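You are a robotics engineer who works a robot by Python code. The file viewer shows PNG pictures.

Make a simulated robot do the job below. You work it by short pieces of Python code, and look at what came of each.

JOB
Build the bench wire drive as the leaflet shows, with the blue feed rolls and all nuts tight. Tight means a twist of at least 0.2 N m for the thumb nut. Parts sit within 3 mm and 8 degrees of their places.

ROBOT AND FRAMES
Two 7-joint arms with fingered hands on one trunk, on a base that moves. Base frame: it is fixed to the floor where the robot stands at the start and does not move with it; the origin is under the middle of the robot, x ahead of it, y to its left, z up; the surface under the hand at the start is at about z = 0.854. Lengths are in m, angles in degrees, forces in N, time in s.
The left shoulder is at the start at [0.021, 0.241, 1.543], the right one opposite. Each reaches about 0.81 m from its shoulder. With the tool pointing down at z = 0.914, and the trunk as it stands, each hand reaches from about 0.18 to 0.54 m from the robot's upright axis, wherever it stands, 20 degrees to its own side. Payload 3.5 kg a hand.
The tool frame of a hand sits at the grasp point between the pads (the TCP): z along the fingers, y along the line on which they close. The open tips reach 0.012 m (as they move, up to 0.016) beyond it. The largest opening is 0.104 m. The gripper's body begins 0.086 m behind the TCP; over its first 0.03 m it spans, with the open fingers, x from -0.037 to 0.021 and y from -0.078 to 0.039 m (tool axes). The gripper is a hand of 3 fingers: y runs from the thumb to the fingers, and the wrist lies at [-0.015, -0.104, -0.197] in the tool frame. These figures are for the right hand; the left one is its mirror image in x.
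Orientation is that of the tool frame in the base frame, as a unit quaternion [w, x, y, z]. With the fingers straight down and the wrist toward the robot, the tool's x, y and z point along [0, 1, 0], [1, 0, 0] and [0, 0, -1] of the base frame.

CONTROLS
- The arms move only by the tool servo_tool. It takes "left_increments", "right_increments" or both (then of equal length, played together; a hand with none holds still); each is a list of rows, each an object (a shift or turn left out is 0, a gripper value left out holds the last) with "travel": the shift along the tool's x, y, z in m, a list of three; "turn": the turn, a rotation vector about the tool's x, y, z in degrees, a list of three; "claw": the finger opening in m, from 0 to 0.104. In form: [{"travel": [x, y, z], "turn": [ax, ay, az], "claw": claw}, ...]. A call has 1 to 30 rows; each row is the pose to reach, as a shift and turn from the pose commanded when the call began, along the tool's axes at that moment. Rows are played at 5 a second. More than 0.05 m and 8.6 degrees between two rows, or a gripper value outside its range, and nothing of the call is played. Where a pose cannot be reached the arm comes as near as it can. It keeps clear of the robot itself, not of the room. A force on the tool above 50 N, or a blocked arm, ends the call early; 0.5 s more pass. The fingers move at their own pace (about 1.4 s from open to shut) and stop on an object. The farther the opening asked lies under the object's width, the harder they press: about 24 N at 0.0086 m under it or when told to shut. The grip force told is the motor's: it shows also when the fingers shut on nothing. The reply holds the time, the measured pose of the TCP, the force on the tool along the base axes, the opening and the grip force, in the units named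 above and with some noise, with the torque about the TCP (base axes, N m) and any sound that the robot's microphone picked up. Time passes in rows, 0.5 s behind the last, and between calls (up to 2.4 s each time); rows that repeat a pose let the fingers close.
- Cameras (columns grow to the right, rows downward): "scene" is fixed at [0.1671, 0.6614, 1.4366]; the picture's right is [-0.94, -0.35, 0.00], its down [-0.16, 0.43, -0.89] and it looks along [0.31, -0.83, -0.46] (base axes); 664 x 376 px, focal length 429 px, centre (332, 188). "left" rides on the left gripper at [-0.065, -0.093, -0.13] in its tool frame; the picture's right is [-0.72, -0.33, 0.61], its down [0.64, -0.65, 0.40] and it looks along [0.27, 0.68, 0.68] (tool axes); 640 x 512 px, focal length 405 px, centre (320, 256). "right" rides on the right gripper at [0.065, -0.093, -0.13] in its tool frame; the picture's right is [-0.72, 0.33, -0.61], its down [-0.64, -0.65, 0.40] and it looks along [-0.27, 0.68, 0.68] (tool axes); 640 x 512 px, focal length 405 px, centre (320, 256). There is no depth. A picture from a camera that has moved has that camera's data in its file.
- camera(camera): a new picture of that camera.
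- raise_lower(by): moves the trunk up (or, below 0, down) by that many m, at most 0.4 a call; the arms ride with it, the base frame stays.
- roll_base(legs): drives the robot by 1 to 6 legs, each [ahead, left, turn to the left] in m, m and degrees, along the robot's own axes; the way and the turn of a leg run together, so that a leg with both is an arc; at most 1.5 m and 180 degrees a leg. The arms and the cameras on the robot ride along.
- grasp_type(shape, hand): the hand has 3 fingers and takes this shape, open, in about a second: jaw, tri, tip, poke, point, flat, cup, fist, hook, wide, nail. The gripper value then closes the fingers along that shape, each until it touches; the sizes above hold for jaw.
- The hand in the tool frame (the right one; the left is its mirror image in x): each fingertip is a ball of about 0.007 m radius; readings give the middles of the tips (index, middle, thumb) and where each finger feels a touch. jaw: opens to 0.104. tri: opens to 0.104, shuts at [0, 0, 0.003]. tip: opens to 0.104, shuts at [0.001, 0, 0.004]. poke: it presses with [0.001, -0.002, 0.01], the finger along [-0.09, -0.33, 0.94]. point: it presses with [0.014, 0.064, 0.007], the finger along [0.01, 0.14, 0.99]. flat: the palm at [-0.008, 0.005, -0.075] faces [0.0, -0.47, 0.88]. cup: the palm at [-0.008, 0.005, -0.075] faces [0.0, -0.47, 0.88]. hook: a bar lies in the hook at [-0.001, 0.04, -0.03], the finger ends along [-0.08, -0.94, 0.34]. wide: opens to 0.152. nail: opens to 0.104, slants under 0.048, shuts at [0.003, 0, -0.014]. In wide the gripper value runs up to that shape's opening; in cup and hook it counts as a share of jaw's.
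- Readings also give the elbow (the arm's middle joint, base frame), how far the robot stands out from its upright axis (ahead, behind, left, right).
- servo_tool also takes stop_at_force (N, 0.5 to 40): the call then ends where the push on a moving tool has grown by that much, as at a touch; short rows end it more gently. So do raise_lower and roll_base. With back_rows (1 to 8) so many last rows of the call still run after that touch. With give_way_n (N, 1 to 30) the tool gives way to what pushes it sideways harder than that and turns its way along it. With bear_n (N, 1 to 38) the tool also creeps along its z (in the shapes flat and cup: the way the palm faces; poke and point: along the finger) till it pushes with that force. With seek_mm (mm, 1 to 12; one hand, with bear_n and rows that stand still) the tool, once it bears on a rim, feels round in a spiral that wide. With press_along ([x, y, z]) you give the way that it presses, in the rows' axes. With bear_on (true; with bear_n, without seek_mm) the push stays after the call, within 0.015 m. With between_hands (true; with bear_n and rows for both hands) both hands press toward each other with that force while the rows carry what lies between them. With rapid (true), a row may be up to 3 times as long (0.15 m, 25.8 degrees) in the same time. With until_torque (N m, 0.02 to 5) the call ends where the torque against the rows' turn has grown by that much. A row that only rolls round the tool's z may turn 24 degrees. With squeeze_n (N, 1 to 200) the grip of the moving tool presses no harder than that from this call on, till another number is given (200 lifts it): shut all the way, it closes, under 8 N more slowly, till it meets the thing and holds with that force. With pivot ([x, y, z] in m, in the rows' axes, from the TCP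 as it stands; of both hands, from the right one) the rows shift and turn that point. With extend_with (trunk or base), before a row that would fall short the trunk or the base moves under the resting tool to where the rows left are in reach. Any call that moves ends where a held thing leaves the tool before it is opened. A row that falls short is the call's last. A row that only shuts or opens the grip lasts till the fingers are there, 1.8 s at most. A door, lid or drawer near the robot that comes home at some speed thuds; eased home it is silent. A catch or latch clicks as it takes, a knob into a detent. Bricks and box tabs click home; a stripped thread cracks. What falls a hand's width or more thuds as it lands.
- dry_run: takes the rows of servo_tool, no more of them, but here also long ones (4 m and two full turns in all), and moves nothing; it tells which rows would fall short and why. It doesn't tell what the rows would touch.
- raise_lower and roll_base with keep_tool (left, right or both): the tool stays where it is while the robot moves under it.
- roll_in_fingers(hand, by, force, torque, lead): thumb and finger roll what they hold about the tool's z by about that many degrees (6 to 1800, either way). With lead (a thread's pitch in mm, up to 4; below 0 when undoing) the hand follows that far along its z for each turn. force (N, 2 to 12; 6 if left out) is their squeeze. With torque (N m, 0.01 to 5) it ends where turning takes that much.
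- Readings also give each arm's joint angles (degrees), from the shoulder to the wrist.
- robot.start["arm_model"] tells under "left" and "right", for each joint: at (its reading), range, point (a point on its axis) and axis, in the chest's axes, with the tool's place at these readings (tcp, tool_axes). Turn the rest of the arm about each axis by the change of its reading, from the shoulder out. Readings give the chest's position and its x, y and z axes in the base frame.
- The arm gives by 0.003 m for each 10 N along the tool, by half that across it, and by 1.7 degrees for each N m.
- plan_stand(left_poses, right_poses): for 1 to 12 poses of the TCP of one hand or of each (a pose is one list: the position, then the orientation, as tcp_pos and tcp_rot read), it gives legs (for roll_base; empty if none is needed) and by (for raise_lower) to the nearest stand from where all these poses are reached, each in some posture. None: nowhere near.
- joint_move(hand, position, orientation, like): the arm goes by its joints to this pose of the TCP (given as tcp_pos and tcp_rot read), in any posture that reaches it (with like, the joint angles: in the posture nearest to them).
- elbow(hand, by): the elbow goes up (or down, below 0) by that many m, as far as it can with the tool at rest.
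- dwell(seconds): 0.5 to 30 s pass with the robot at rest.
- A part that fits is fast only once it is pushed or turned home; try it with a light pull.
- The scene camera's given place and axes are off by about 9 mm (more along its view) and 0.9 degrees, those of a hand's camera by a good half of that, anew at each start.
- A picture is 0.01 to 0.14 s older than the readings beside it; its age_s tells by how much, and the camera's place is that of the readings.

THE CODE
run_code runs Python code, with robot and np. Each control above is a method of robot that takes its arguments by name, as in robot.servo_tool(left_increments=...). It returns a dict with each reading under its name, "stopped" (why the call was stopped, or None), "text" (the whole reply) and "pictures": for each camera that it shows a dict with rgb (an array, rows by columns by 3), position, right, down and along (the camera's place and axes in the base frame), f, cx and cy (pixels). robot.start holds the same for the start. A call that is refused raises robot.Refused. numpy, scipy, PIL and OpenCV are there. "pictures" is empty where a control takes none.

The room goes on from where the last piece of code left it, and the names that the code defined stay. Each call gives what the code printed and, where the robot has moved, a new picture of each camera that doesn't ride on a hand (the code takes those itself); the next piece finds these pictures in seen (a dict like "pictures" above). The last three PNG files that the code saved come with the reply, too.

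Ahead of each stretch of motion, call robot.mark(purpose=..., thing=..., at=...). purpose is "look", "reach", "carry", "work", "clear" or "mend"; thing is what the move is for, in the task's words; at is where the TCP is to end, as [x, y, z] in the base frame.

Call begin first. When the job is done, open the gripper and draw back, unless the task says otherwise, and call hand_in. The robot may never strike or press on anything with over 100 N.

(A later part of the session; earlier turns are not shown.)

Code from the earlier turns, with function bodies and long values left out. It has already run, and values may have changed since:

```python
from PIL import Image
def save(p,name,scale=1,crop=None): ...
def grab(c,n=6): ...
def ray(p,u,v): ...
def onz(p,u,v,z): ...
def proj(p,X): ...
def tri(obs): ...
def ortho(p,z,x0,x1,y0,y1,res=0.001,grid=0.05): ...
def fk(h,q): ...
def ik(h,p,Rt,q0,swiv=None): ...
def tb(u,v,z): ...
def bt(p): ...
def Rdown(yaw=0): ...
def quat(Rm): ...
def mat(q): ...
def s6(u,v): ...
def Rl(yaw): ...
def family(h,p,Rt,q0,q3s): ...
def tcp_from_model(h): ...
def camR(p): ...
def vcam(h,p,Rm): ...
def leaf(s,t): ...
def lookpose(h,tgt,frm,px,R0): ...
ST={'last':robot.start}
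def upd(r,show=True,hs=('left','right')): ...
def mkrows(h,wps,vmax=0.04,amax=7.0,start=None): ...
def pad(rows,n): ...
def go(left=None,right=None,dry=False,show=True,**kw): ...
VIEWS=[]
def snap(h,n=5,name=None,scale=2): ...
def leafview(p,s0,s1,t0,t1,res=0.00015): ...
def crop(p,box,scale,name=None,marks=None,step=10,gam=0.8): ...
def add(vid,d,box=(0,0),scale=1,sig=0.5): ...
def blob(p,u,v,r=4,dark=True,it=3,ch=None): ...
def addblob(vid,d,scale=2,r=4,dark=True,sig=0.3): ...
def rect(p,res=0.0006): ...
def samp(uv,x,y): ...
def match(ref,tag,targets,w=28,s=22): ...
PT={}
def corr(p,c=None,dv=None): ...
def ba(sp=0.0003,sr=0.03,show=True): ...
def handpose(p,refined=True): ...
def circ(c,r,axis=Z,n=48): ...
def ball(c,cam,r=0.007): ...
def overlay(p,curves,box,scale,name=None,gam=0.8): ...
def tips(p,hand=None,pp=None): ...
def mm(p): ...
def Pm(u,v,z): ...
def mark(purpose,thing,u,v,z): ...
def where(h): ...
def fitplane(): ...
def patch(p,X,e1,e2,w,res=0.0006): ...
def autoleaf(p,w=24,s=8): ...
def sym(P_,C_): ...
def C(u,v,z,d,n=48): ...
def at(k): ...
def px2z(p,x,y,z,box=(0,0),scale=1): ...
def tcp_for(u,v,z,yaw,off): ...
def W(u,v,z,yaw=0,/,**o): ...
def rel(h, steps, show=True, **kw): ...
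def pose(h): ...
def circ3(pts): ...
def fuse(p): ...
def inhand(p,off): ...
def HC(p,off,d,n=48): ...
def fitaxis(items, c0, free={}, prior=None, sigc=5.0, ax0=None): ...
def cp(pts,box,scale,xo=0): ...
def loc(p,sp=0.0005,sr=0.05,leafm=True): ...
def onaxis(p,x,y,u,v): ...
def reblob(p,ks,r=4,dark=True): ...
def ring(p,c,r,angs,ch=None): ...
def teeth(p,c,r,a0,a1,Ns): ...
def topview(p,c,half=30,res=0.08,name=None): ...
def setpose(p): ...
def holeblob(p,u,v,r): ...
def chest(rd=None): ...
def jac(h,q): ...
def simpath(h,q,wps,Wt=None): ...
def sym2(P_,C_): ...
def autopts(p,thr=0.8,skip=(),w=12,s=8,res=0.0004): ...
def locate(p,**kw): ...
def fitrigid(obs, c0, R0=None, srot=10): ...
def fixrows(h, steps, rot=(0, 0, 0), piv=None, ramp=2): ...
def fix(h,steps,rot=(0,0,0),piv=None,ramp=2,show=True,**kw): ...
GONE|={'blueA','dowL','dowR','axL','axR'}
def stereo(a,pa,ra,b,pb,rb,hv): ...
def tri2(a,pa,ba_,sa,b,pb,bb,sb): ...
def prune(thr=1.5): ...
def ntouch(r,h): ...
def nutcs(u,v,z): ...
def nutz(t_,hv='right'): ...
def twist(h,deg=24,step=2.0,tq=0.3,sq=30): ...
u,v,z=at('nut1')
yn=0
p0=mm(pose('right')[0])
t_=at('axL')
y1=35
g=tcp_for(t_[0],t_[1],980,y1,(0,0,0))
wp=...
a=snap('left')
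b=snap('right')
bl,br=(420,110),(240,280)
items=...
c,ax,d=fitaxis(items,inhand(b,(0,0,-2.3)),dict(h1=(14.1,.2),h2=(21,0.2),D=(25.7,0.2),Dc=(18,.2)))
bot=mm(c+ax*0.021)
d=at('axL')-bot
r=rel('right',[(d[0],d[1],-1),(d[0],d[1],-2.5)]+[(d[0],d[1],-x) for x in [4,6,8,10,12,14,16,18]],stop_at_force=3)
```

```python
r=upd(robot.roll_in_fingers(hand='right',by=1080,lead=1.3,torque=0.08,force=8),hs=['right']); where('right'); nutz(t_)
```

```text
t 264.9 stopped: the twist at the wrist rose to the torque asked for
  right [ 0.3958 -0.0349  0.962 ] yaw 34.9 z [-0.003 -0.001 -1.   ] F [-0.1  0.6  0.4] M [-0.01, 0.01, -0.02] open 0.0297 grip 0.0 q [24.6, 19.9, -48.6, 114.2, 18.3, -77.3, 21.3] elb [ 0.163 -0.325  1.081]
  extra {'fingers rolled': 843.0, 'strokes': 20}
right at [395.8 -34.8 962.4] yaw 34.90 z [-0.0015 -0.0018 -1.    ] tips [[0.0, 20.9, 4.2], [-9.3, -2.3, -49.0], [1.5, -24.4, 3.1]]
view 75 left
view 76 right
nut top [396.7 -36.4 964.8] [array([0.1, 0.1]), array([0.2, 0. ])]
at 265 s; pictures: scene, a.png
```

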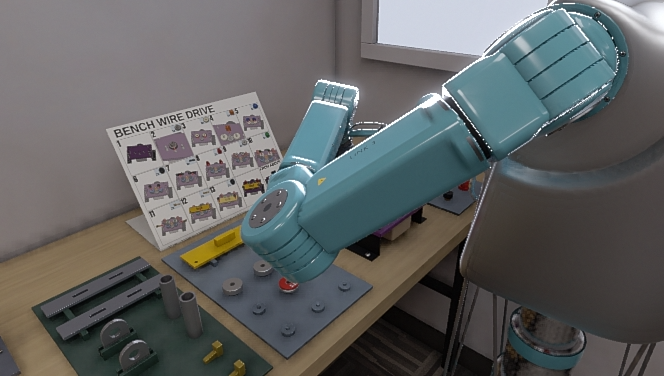

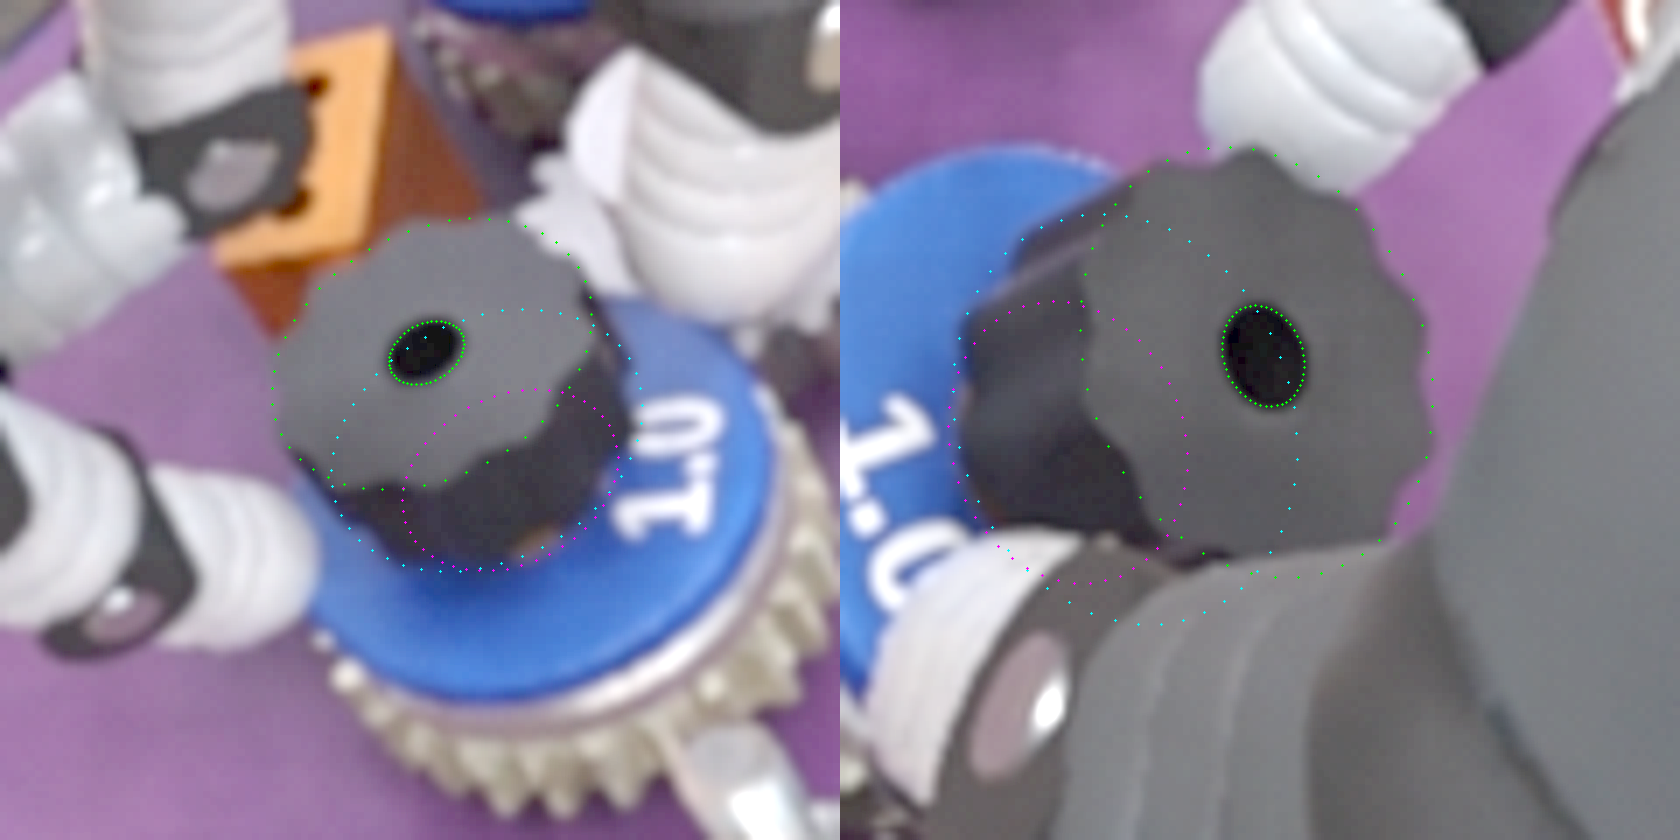

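```python
def twist(h,c,deg=54,step=2.0,tq=0.3,sq=30):
    p0,R0=pose(h); d=Pm(c[0],c[1],mm(p0)[2])-p0; tr=(R0.T@d).round(5).tolist()
    rows=[{'travel':tr},{'travel':tr,'claw':0.0},{'travel':tr}]+[{'travel':tr,'turn':[0,0,float(a)]} for a in np.arange(step,deg+0.1,step)]
    return upd(robot.servo_tool(**{h+'_increments':rows[:30]},until_torque=tq,squeeze_n=sq),hs=[h])
r=twist('right',(396.7,-36.4)); where('right')
```

```text
t 272.3 stopped: stopped in row 23 (right hand): the torque grew by the amount asked; the commanded pose is now the measured one
  right [ 0.3991 -0.0363  0.9605] yaw 0.5 z [ 0.004  0.002 -1.   ] F [ 0.5 -1.2 -0.5] M [-0.02, -0.02, 0.27] open 0.0167 grip 23.7 q [18.2, 7.9, -48.2, 113.2, -10.6, -92.6, 46.8] elb [ 0.136 -0.263  1.057]
  extra {'right_touch': [[-0.0004, 0.0113, 0.0036], None, [0.0001, -0.0138, 0.0031]], "right joints allow a turn about the tool's z of": [30.0, -200.0], 'stopped in row 23 (right hand)': 'the torque grew by the amount asked; the commanded pose is now the measured one'}
right at [398.4 -36.3 961. ] yaw 0.51 z [ 0.005   0.0027 -1.    ] tips [[0.1, 15.3, 4.1], [-8.2, -2.0, -59.0], [-0.1, -17.6, 3.2]]
at 272 s; pictures: scene
```

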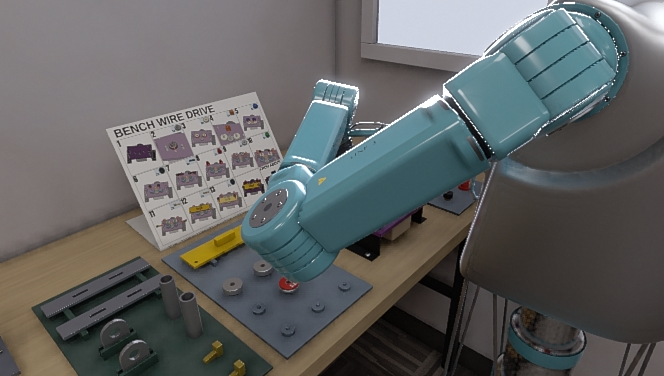

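```python
def toolpt(a,pa,b,pb,hv,s=2):
    X,e=tri([(corr(a),pa[0]/s,pa[1]/s),(corr(b),pb[0]/s,pb[1]/s)]); t,Rm=handpose(hv); return (Rm.T@(X-t)*1000).round(1),e
A_,B_=VIEWS[37],VIEWS[38]
for nm,pa,pb in [('thumb IP',(949,240),(567,728)),('DIP',(818,301),(612,549)),('PIP',(752,266),(688,468))]: print(nm,toolpt(A_,pa,B_,pb,B_))
A_,B_=VIEWS[25],VIEWS[24]
for nm,pa,pb in [('L thumb IP',(161,409),(712,765)),('DIP',(406,522),(631,486)),('PIP',(464,500),(549,402))]: print(nm,toolpt(A_,pa,B_,pb,B_))
# the arms on the tray
b=VIEWS[35]; zt=at('armAhole')[2]
for px in [(125,340),(180,402),(194,296),(244,352),(390,208),(430,254)]: print(px,px2z(b,px[0]/2,px[1]/2,zt))
b=VIEWS[34]
for px in [(297,532),(216,611),(691,908),(628,988)]: print(px,px2z(b,*px,zt,(170,100),6))
print([onaxis(b,170+192/6,100+636/6,*px2z(b,216,611,zt,(170,100),6)[:2]),onaxis(b,170+600/6,100+1015/6,*px2z(b,628,988,zt,(170,100),6)[:2])])
print('strip',px2z(b,75,608,866,(170,100),6),px2z(b,205,480,866,(170,100),6),'block',px2z(b,260,234,891,(170,100),6),px2z(b,478,45,891,(170,100),6),px2z(b,163,375,860.4,(170,100),6),at('armApin'),at('armAhole'),at('armBpin'),at('tubeA'),at('tubeB'))
crop(VIEWS[35],(0,80,230,270),6,'a.png',gam=0.5);
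```

```text
thumb IP (array([  9.6, -23. , -17.3]), [array([-0.4, -0.1]), array([-0.5,  0.5])])
DIP (array([ 15.6,  18.9, -12.3]), [array([-0.9, -0.5]), array([-1.3,  0.8])])
PIP (array([ 17.8,  27.9, -35.8]), [array([-0.2, -0.1]), array([-0.3,  0.1])])
L thumb IP (array([ -9.7, -35.4, -19.3]), [array([ 0.1, -0.1]), array([ 0.2, -0. ])])
DIP (array([-15.4,  30.7, -11. ]), [array([-0.1,  0.1]), array([-0.1,  0. ])])
PIP (array([-18.3,  36.4, -36.5]), [array([ 0.1, -0.2]), array([ 0.3, -0.1])])
(125, 340) [ 567.9 -357.2  875. ]
(180, 402) [ 550.9 -355.6  875. ]
(194, 296) [ 570.2 -377.9  875. ]
(244, 352) [ 553.6 -376.6  875. ]
(390, 208) [ 569.6 -449.3  875. ]
(430, 254) [ 552.4 -448.5  875. ]
(297, 532) [ 572.2 -287.6  875. ]
(216, 611) [ 553.6 -287.   875. ]
(691, 908) [ 567.7 -356.8  875. ]
(628, 988) [ 550.3 -355.1  875. ]
[(np.float64(868.49), array([0.31, 0.26])), (np.float64(867.44), array([-0.54, -0.73]))]
strip [ 547.3 -274.6  866. ] [ 576.8 -274.6  866. ] block [ 591.3 -260.7  891. ] [ 650.7 -261.1  891. ] [ 591.2 -261.   860.4] [ 562.0622 -299.7459  894.4623] [ 560.5168 -346.1893  875.015 ] [ 562.9715 -393.96    893.0417] [ 622.6242 -304.7225  905.0973] [ 621.9548 -384.8898  905.0821]
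at 272 s; pictures: a.png
```

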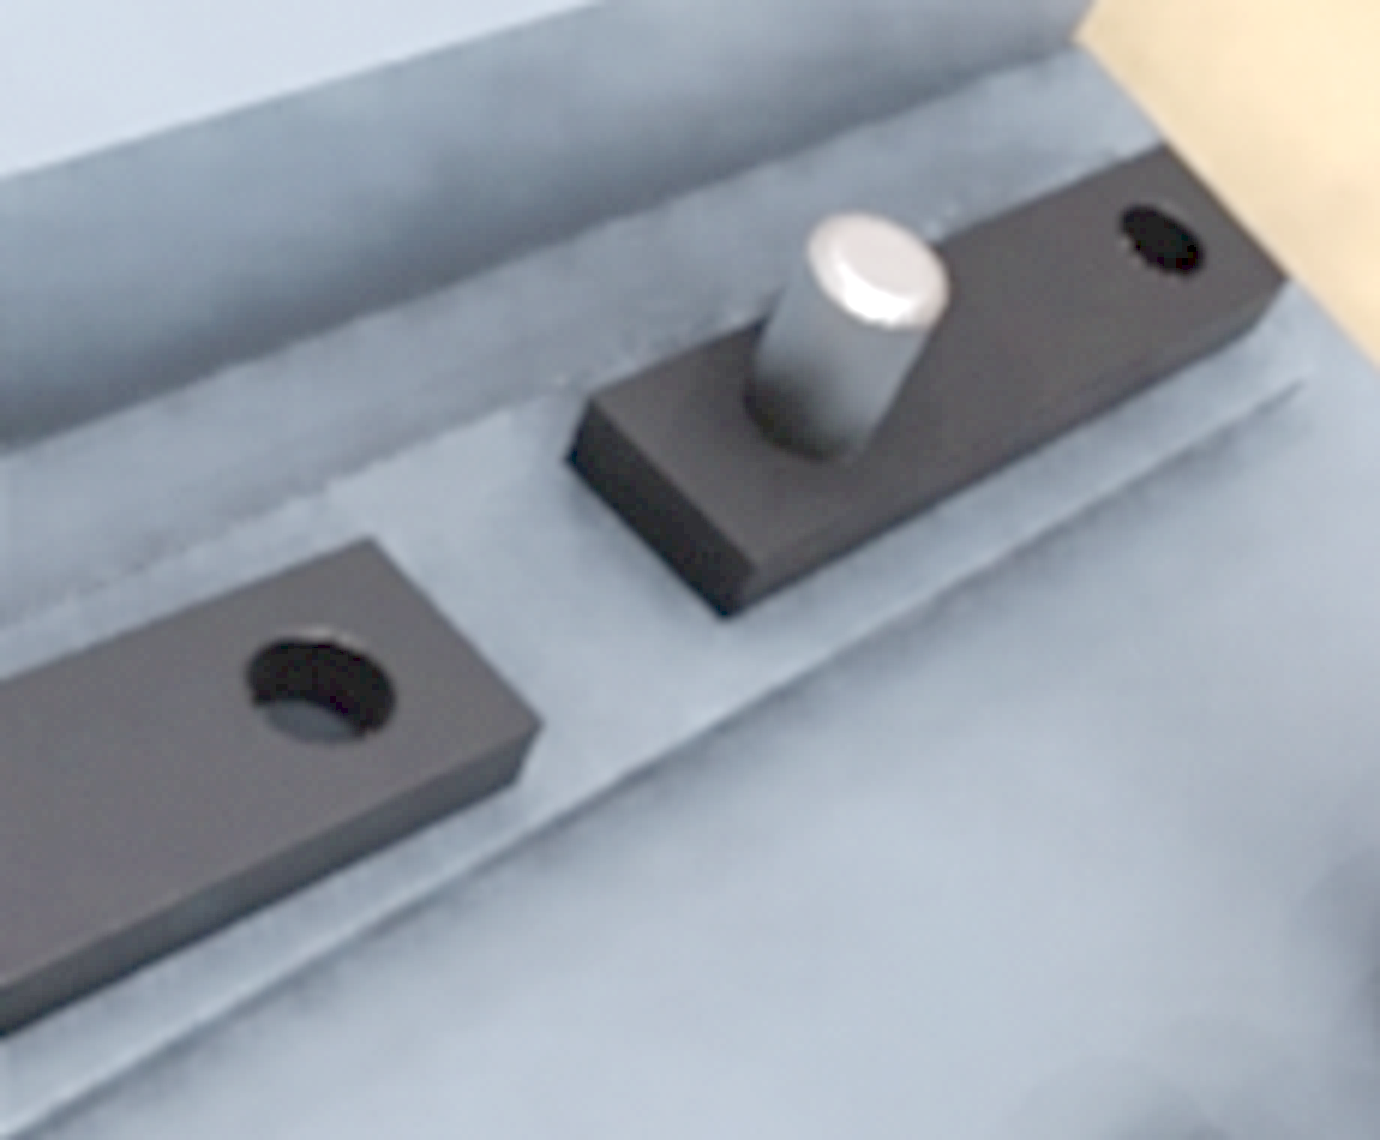

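```python
u,v,z=at('armApin'); ya=60
wp=[W(405,-50,1012,5,claw=0.026),W(470,-170,1010,30),W(545,-285,965,55),W(u,v,932,ya,v=0.02),W(u,v,914,ya,v=0.006)]
print(simpath('right',ST['last']['right_joint angles'],wp))
mark('clear','second thumb nut',398,-36,1005)
r=rel('right',[(0,0,0,0.036),(0,0,4),(0,0,18),(0,0,38)],show=False)
mark('reach','pressure arm',u,v,892)
go(right=wp,dry=True)
r=go(right=wp); where('right'); print(r['stands out'])
b=snap('right',name='a.png'); locate(b)
overlay(b,[C(u,v,z,8),C(*at('armAhole'),8),C(*at('tubeA'),14)]+[(ball(x,corr(b)),1) for x in tips(b)],(170,230,400,490),4,'b.png',gam=0.6);
```

```text
[(array([ 22.9,   9. , -44.4, 119.7,  -3.1, -99.4,  40.1]), array([ 159.2, -268.4, 1067.3])), (array([ 27. ,  30.2, -28. , 110.9,  36.5, -78.2,   7.4]), array([ 169. , -381.3, 1109.6])), (array([ 41.4,  33.3, -26.2,  67.4,  69.7, -70.8, -51.1]), array([ 217.9, -396.2, 1157.1])), (array([ 48. ,  28.2, -27.2,  47.1,  72.7, -70.2, -68.9]), array([ 247.2, -372.1, 1170. ])), (array([ 48.5,  26.5, -27.2,  42.2,  72.9, -68.4, -72.5]), array([ 251.1, -364.2, 1169.1]))]
15 every row is in reach
right fingertips at the last pose, as now bent (base frame): [[0.441, -0.462, 0.91], [0.424, -0.487, 0.961], [0.401, -0.494, 0.911]]
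t 277.9 stopped: None
  right [ 0.5625 -0.2997  0.914 ] yaw 59.9 z [ 0.     0.002 -1.   ] F [-0.3 -0.5  0.1] M [0.0, 0.0, 0.04] open 0.027 grip 0.1 q [48.8, 27.2, -28.8, 42.3, 74.6, -67.9, -72.4] elb [ 0.251 -0.366  1.168]
  extra {"right joints allow a turn about the tool's z of": [160.0, -10.0]}
right at [ 562.3 -299.8  914.1] yaw 59.99 z [ 0.0005  0.0027 -1.    ] tips [[0.0, 19.9, 3.8], [-8.8, -3.7, -46.7], [-0.9, -20.6, 3.3]]
[0.603, 0.24, 0.469, 0.454]
view 77 right
leaf matches 77 38
loc 77 39 [-0.33  0.44 -0.47] [0.009 0.005 0.052] rms 0.26 [('armAhole', [-2.0, 0.7])]
at 278 s; pictures: scene, a.png, b.png
```

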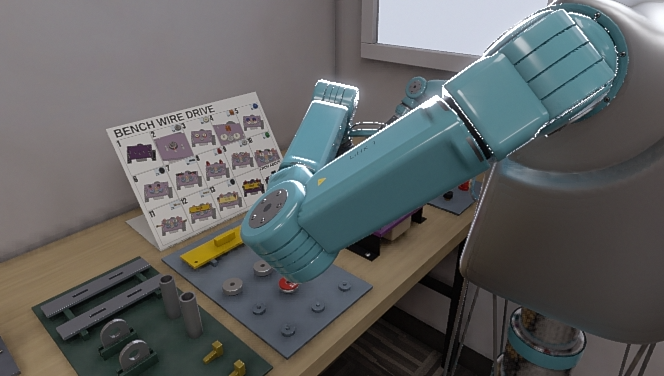

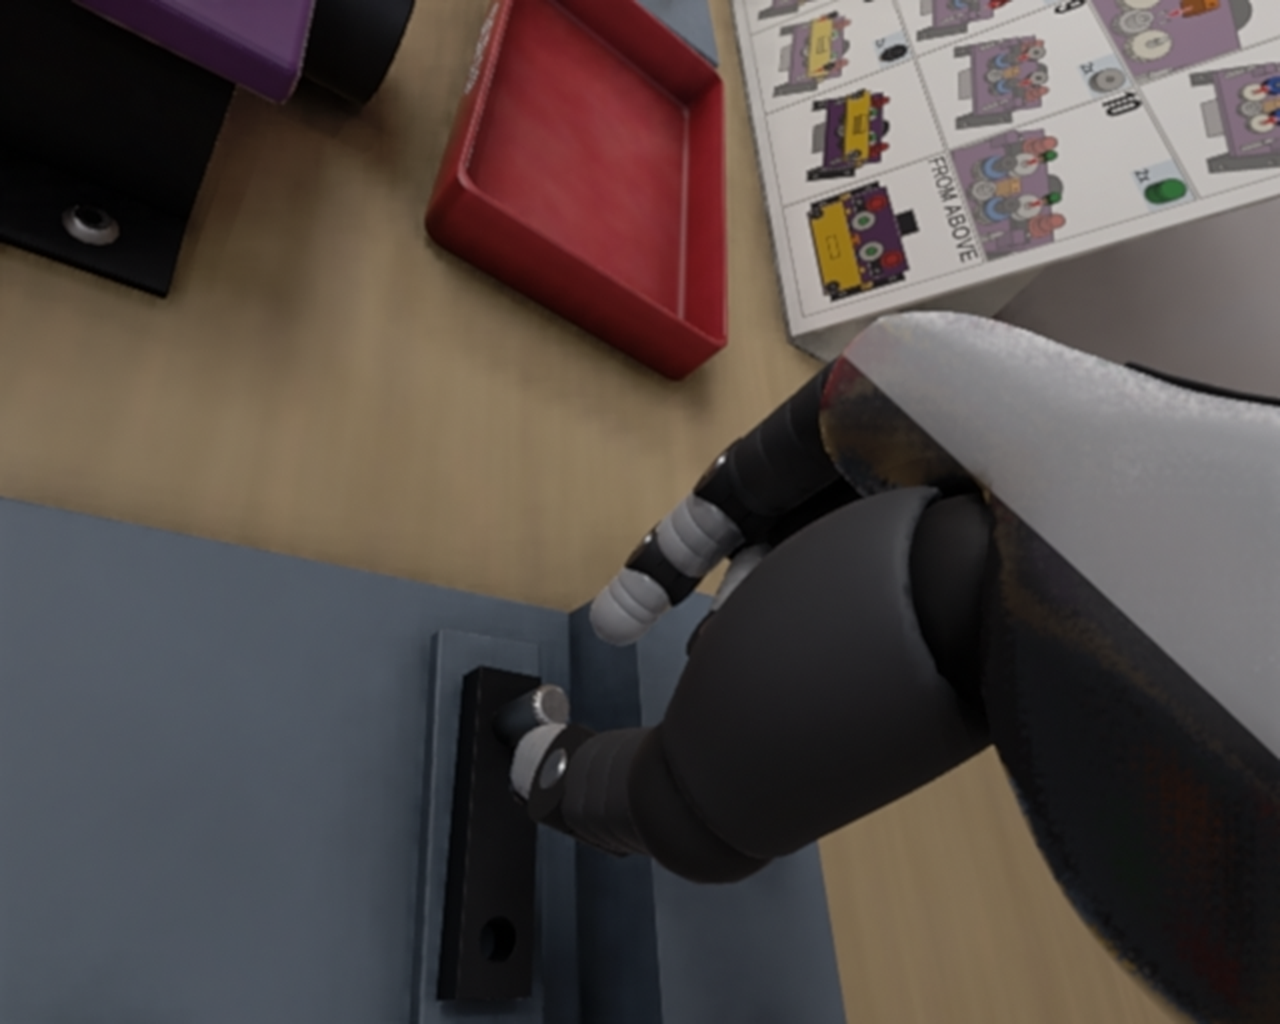

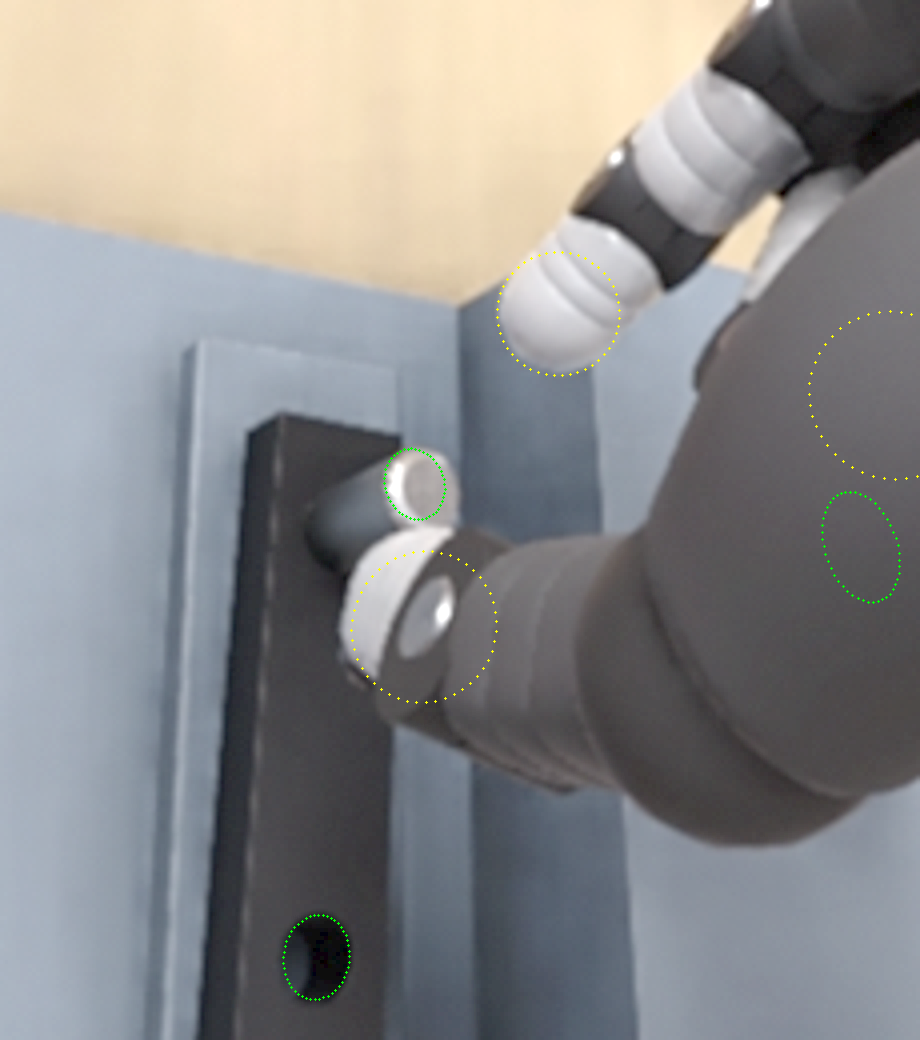

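```python
print(where('right'),where('left'))
print(GONE)
print(list(PT.keys()))
```

```text
right at [ 562.3 -299.8  914.1] yaw 59.99 z [ 0.0005  0.0027 -1.    ] tips [[0.0, 19.9, 3.8], [-8.8, -3.7, -46.7], [-0.9, -20.6, 3.3]]
left at [ 421.9   73.7 1040.6] yaw -48.11 z [-0.0016 -0.0039 -1.    ] tips [[-5.9, 34.6, 4.2], [10.4, 34.5, 3.7], [-0.2, -36.1, 3.1]]
None None
{'axR', 'oc1', 'nut1', 'gearB', 'orH', 'pinion', 'ob4', 'ob3', 'dowL', 'nut2', 'blueB', 'blueA', 'ob1', 'gearA', 'motor', 'dowR', 'axL', 'oc4', 'oc2'}
['armApin', 'axL', 'axR', 'bL1', 'bL2', 'bL3', 'bL4', 'bR1', 'bR2', 'bR3', 'bR4', 'blueA', 'blueB', 'dowL', 'dowR', 'gearA', 'gearB', 'gholeL', 'gholeR', 'grayA', 'grayB', 'knobL', 'knobR', 'lfa10', 'lfa11', 'lfa12', 'lfa13', 'lfa14', 'lfa16', 'lfa17', 'lfa18', 'lfa19', 'lfa21', 'lfa22', 'lfa23', 'lfa24', 'lfa25', 'lfa26', 'lfa27', 'lfa28', 'lfa29', 'lfa30', 'lfa33', 'lfa34', 'lfa35', 'lfa36', 'lfa37', 'lfa38', 'lfa39', 'lfa41', 'lfa43', 'lfa44', 'lfa46', 'lfa47', 'lfa48', 'lfa49', 'lfa50', 'lfa51', 'lfa52', 'lfa54', 'lfa55', 'lfa56', 'lfa57', 'lfa58', 'lfa59', 'lfa60', 'lfa62', 'lfa63', 'lfa64', 'lfa65', 'lfa66', 'lfa67', 'lfa69', 'lfa7', 'lfa9', 'lfb12', 'lfb13', 'lfb14', 'lfb16', 'lfb17', 'lfb18', 'lfb19', 'lfb2', 'lfb20', 'lfb25', 'lfb26', 'lfb3', 'lfb31', 'lfb33', 'lfb35', 'lfb36', 'lfb37', 'lfb39', 'lfb4', 'lfb41', 'lfb42', 'lfb44', 'lfb48', 'lfb49', 'lfb50', 'lfb52', 'lfb53', 'lfb55', 'lfb57', 'lfb6', 'lfb60', 'lfb61', 'lfb63', 'lfb64', 'lfb65', 'motor', 'nut1', 'pinion', 'pivL', 'pivR', 'redA', 'redB', 'scr1', 'scr2', 'studL', 'studR', 'scr3', 'scr4', 'armAhole', 'capA', 'capB', 'nut2', 'nut3', 'tubeA', 'blk2', 'nut4', 'ob1', 'ob3', 'ob4', 'oc1', 'oc2', 'oc4', 'orH', 'tubeB', 'armBpin', 'knA']
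at 278 s; pictures: none, as the robot has not moved
```

```python
b=snap('right',name='a.png'); locate(b)
s_=snap('scene',name='b.png')
print(mm(handpose(b)[0]))
```

```text
view 78 right
leaf matches 78 38
loc 78 39 [-0.34  0.44 -0.48] [0.009 0.005 0.052] rms 0.26 [('armAhole', [-2.0, 0.7])]
view 79 scene
[ 561.9 -300.4  914.1]
at 278 s; pictures: a.png, b.png
```

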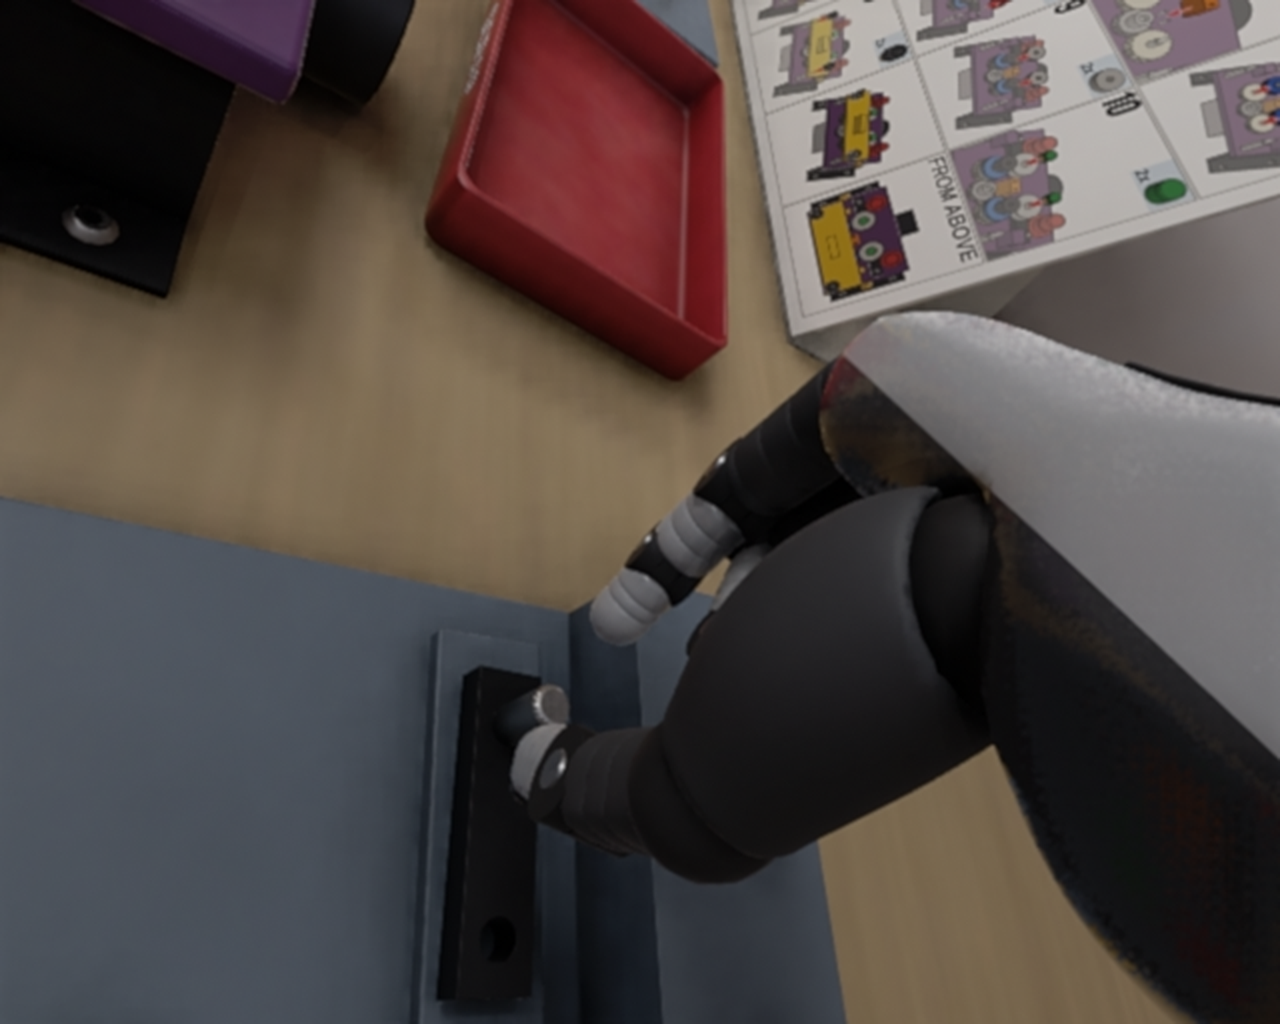

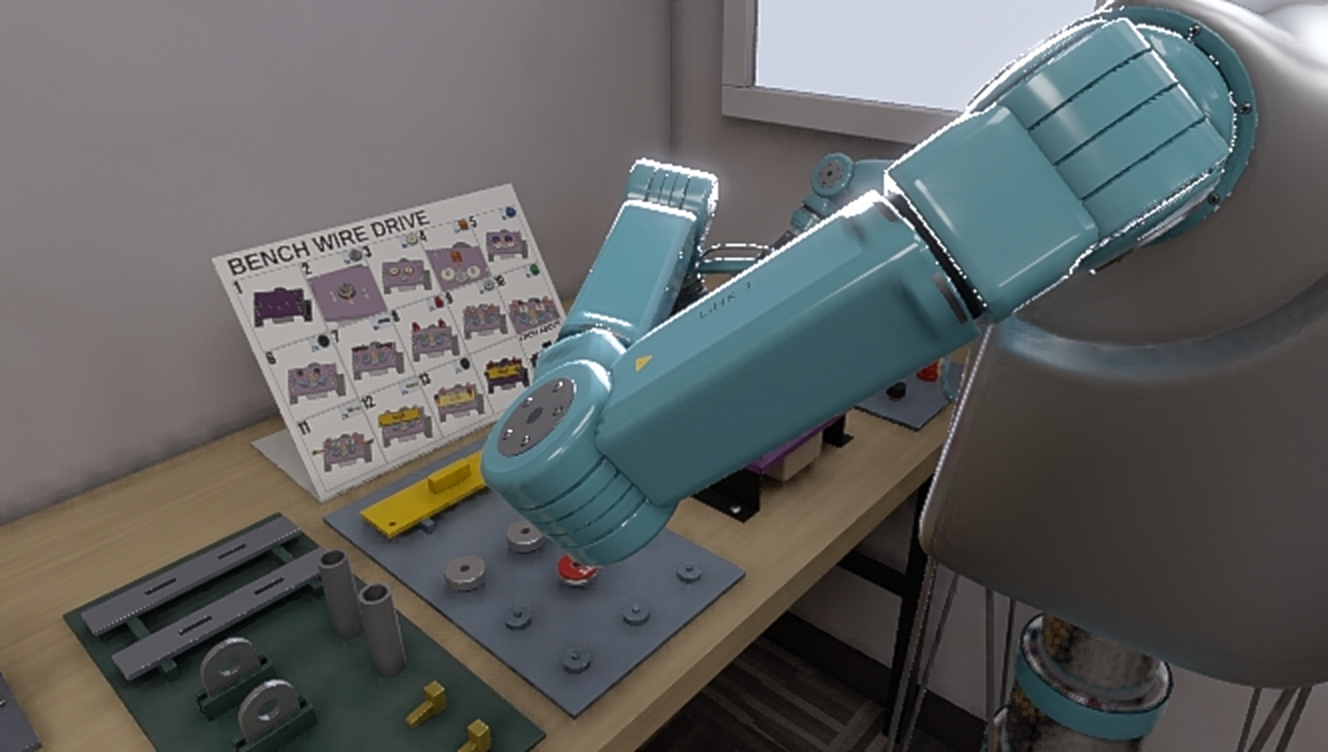

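```python
for z in (893,894.5,896): print(px2z(b,275.5,351.7,z))
print(px2z(b,249.3,469.3,875),px2z(b,249.3,469.3,876))
# corners of the top face (2x px)
for q in [(481,668),(531,996),(458,997),(540,679)]: print(px2z(b,q[0]/2,q[1]/2,875))
crop(b,(200,310,320,512),6,'a.png',gam=0.5)
```

```text
[ 563.9 -299.5  893. ]
[ 562.9 -300.   894.5]
[ 562.  -300.5  896. ]
[ 560.5 -346.2  875. ] [ 560.  -346.2  876. ]
[ 555.6 -287.1  875. ]
[ 568.4 -357.6  875. ]
[ 551.3 -356.1  875. ]
[ 572.4 -288.   875. ]
at 278 s; pictures: a.png
```

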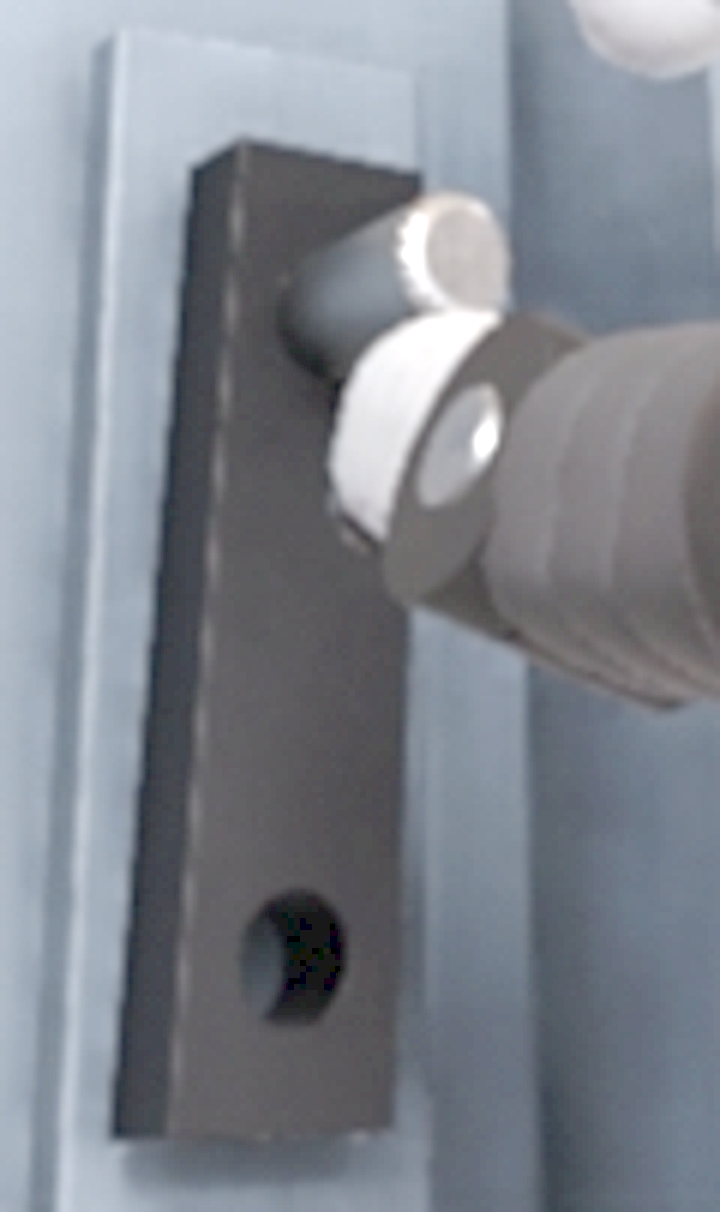

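```python
setpose(b)
mark('reach','pressure arm',563.1,-299.9,891)
r=go(right=[W(563.1,-299.9,903,60,n=1,claw=0.022),W(563.1,-299.9,891,60,n=2,claw=0.022)],stop_at_force=5)
b=snap('right'); locate(b); print(mm(handpose(b)[0]))
tp=tips(b); print([mm(x) for x in tp])
crop(b,(180,280,360,512),5,'a.png',gam=0.6)
```

```text
t 279.3 stopped: None
  right [ 0.564  -0.2976  0.8911] yaw 60.1 z [ 0.002 -0.    -1.   ] F [ 0.5 -0.  -1.1] M [-0.01, 0.01, -0.01] open 0.0237 grip 0.1 q [50.4, 24.1, -28.5, 33.8, 74.7, -65.2, -78.3] elb [ 0.26  -0.352  1.169]
  extra {"right joints allow a turn about the tool's z of": [150.0, 0.0]}
view 80 right
leaf matches 80 25
loc 80 27 [ 0.09  0.53 -0.35] [-0.046  0.107  0.05 ] rms 0.25 [('armApin', [-0.2, -0.9]), ('armAhole', [-1.1, 0.7])]
[ 563.7 -298.7  891.1]
[array([ 573.2, -283.1,  887.1]), array([ 569.3, -306.3,  937.8]), array([ 554.1, -314.8,  888. ])]
at 279 s; pictures: scene, a.png
```

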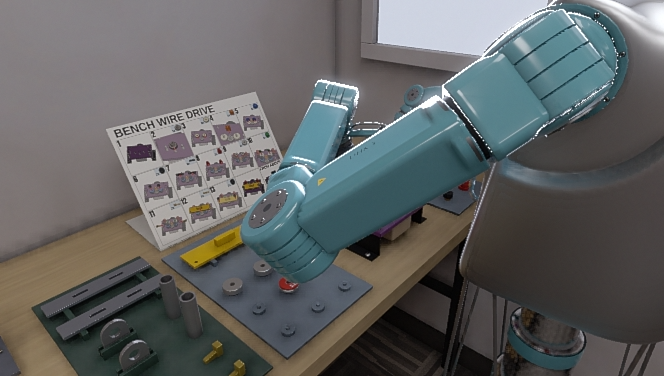

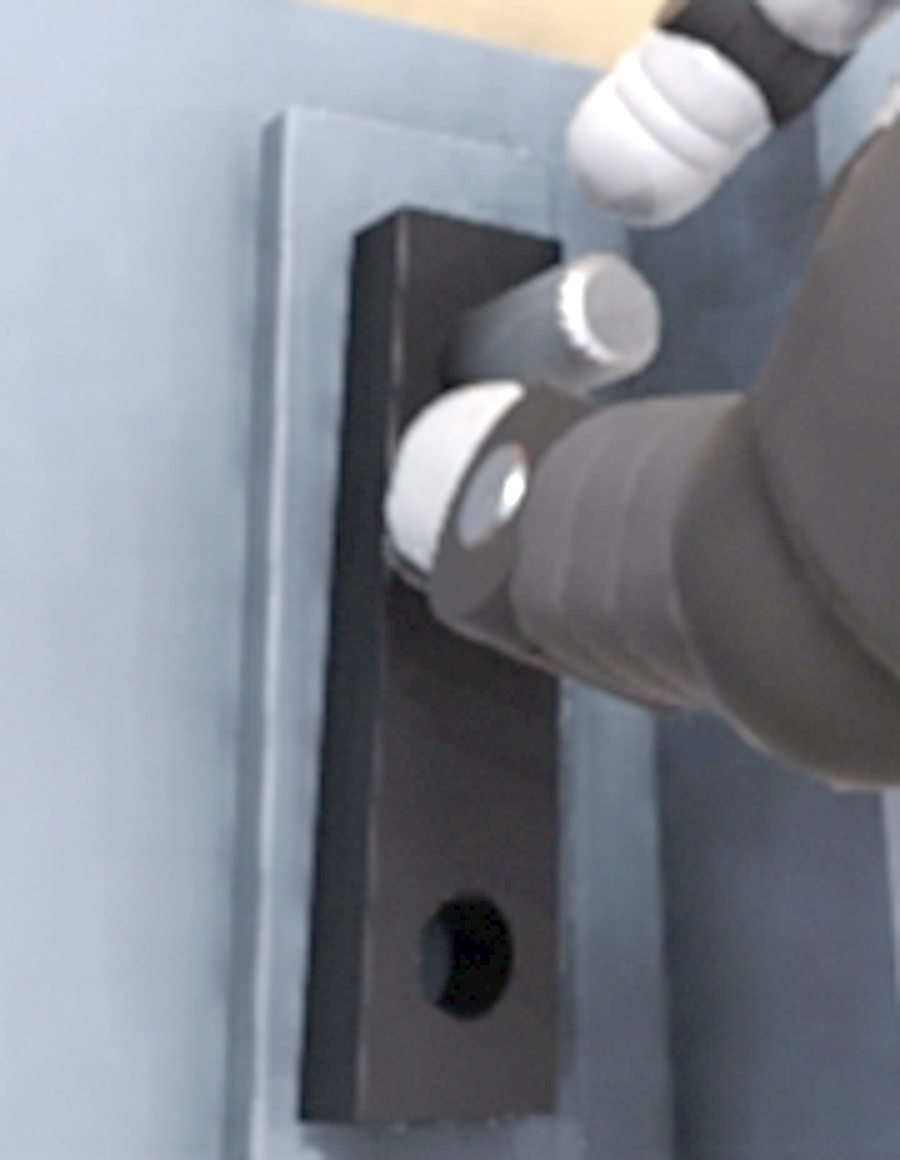

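```python
v78=VIEWS[78]
X,e=tri([(corr(v78),275.5,351.7),(corr(b),302.4,342.4)]); print(mm(X),e)
for z in (894,895.5,897):
    q=px2z(b,302.4,342.4,z); t_,Rm=handpose(b); print(z,q,(Rm.T@(Pm(q[0],q[1],887.5)-t_)*1000).round(2))
for q in [(403,210),(557,1112),(360,1120),(560,241)]: print(px2z(b,q[0],q[1],875,(180,280),5))
print(px2z(b,466,955,875,(180,280),5))
print(np.array(b['read']['right_fingertips'])*1000)
```

```text
[ 562.5 -300.4  895.3] [array([0.1, 0.4]), array([-0.1, -0.4])]
894 [ 563.5 -300.1  894. ] [-0.51 -1.33  3.6 ]
895.5 [ 562.4 -300.6  895.5] [ 0.2  -2.31  3.6 ]
897 [ 561.2 -301.2  897. ] [ 0.93 -3.43  3.6 ]
[ 555.1 -286.8  875. ]
[ 568.  -357.2  875. ]
[ 550.8 -355.9  875. ]
[ 572.1 -287.4  875. ]
[ 560.1 -346.   875. ]
[[ -0.4  18.2   4. ]
 [ -8.8  -3.7 -46.7]
 [  0.3 -18.8   3.1]]
at 279 s; pictures: none, as the robot has not moved
```

```python
r=upd(robot.servo_tool(right_increments=[{'travel':[0,-0.0017,0]},{'travel':[0,-0.0017,0],'claw':0.0},{'travel':[0,-0.0017,0]}],squeeze_n=20),hs=['right'])
print(r['right_fingertips'],r['right_touch'])
b=snap('right'); locate(b); print(mm(handpose(b)[0]))
crop(b,(180,280,360,512),5,'a.png',gam=0.6)
```

```text
t 281.4 stopped: None
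  right [ 0.5623 -0.2996  0.891 ] yaw 59.9 z [ 0.002 -0.002 -1.   ] F [ 0.6 -0.3 -0.2] M [0.02, -0.02, -0.02] open 0.0087 grip 9.5 q [50.2, 24.4, -28.4, 34.1, 74.8, -65.4, -78.3] elb [ 0.259 -0.353  1.172]
  extra {'left_mean force': [-0.13, -0.01, -0.45], 'right_mean force': [-0.31, -0.07, 0.03], 'right_touch': [[0.0, 0.0051, 0.0025], None, [-0.003, -0.0022, 0.0019]], "right joints allow a turn about the tool's z of": [150.0, 0.0]}
[[0.0024, 0.0094, 0.0025], [-0.0088, -0.0027, -0.0537], [-0.0028, -0.0078, 0.0024]] [[0.0, 0.0051, 0.0025], None, [-0.003, -0.0022, 0.0019]]
view 81 right
leaf matches 81 25
loc 81 25 [ 0.64  0.3  -0.12] [-0.008  0.044  0.016] rms 0.11 []
[ 562.9 -300.9  891.5]
at 281 s; pictures: scene, a.png
```

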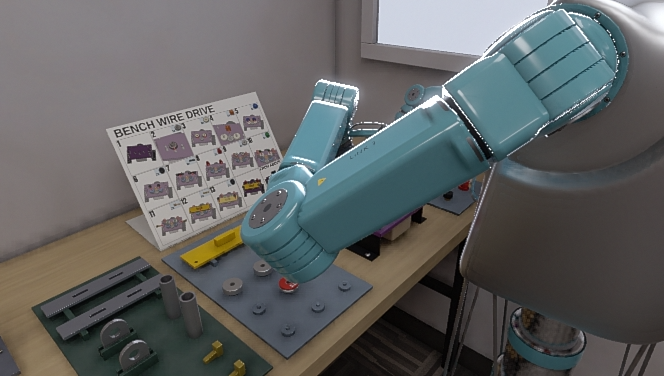

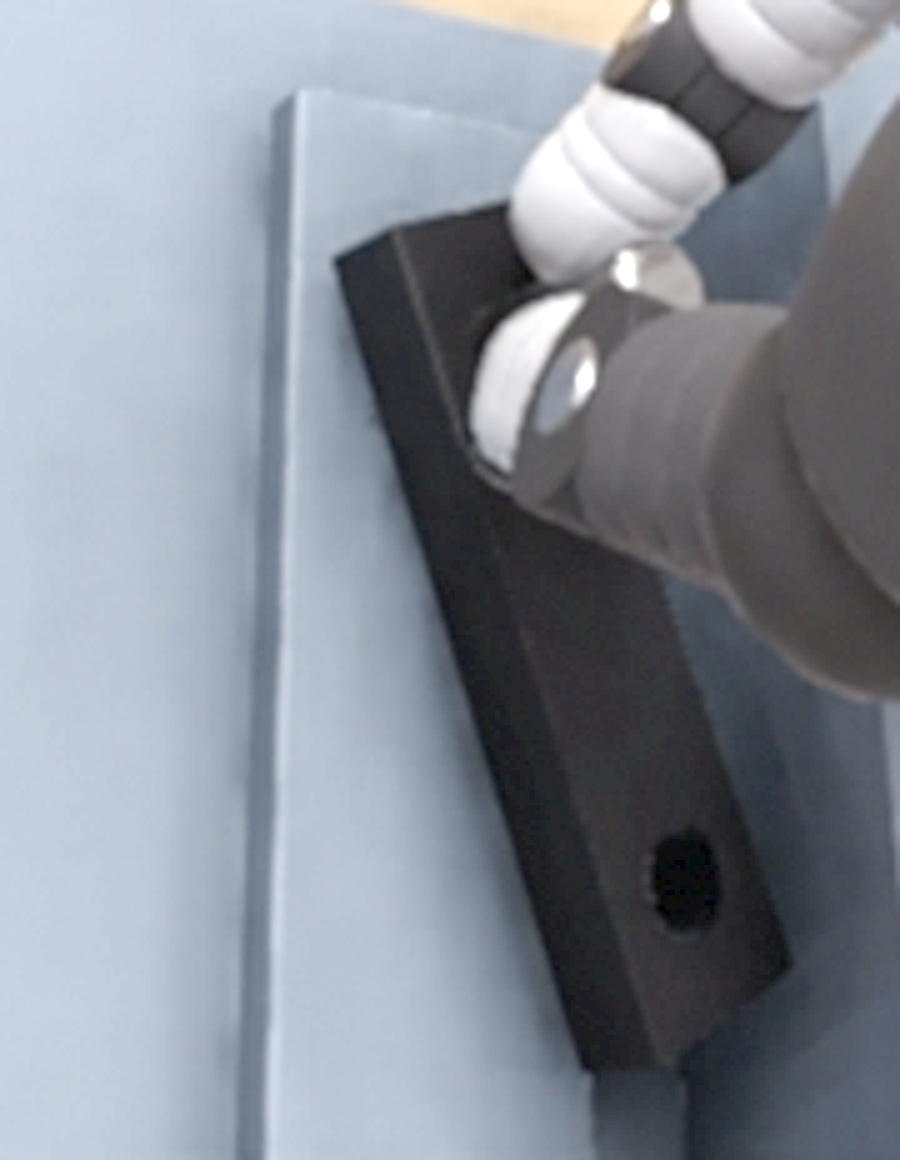

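```python
for q in [(395,231),(790,963),(660,1066)]: print(px2z(b,q[0],q[1],875.3,(180,280),5),px2z(b,q[0],q[1],877,(180,280),5))
print('bottom',[px2z(b,q[0],q[1],867.3,(180,280),5) for q in [(335,262),(587,1070)]])
print(px2z(b,686,882,875.3,(180,280),5), px2z(b,660,288,895.3,(180,280),5))
print('block base',[px2z(b,q[0],q[1],860.4,(180,280),5) for q in [(685,1080),(690,1150)]])
b2=snap('right',n=12); locate(b2)
crop(b2,(220,400,420,512),6,'a.png',gam=0.5)
save(b2,'b.png',2)
```

```text
[ 553.5 -291.   875.3] [ 552.5 -291.6  877. ]
[ 592.  -351.   875.3] [ 590.6 -351.   877. ]
[ 577.4 -357.3  875.3] [ 576.2 -357.2  877. ]
bottom [array([ 552. , -291.8,  867.3]), array([ 575.9, -357.4,  867.3])]
[ 581.3 -344.2  875.3] [ 567.1 -300.   895.3]
block base [array([ 591.3, -359.6,  860.4]), array([ 591.4, -364.9,  860.4])]
view 82 right
leaf matches 82 25
loc 82 25 [ 0.64  0.3  -0.12] [-0.008  0.044  0.016] rms 0.11 []
at 281 s; pictures: a.png, b.png
```

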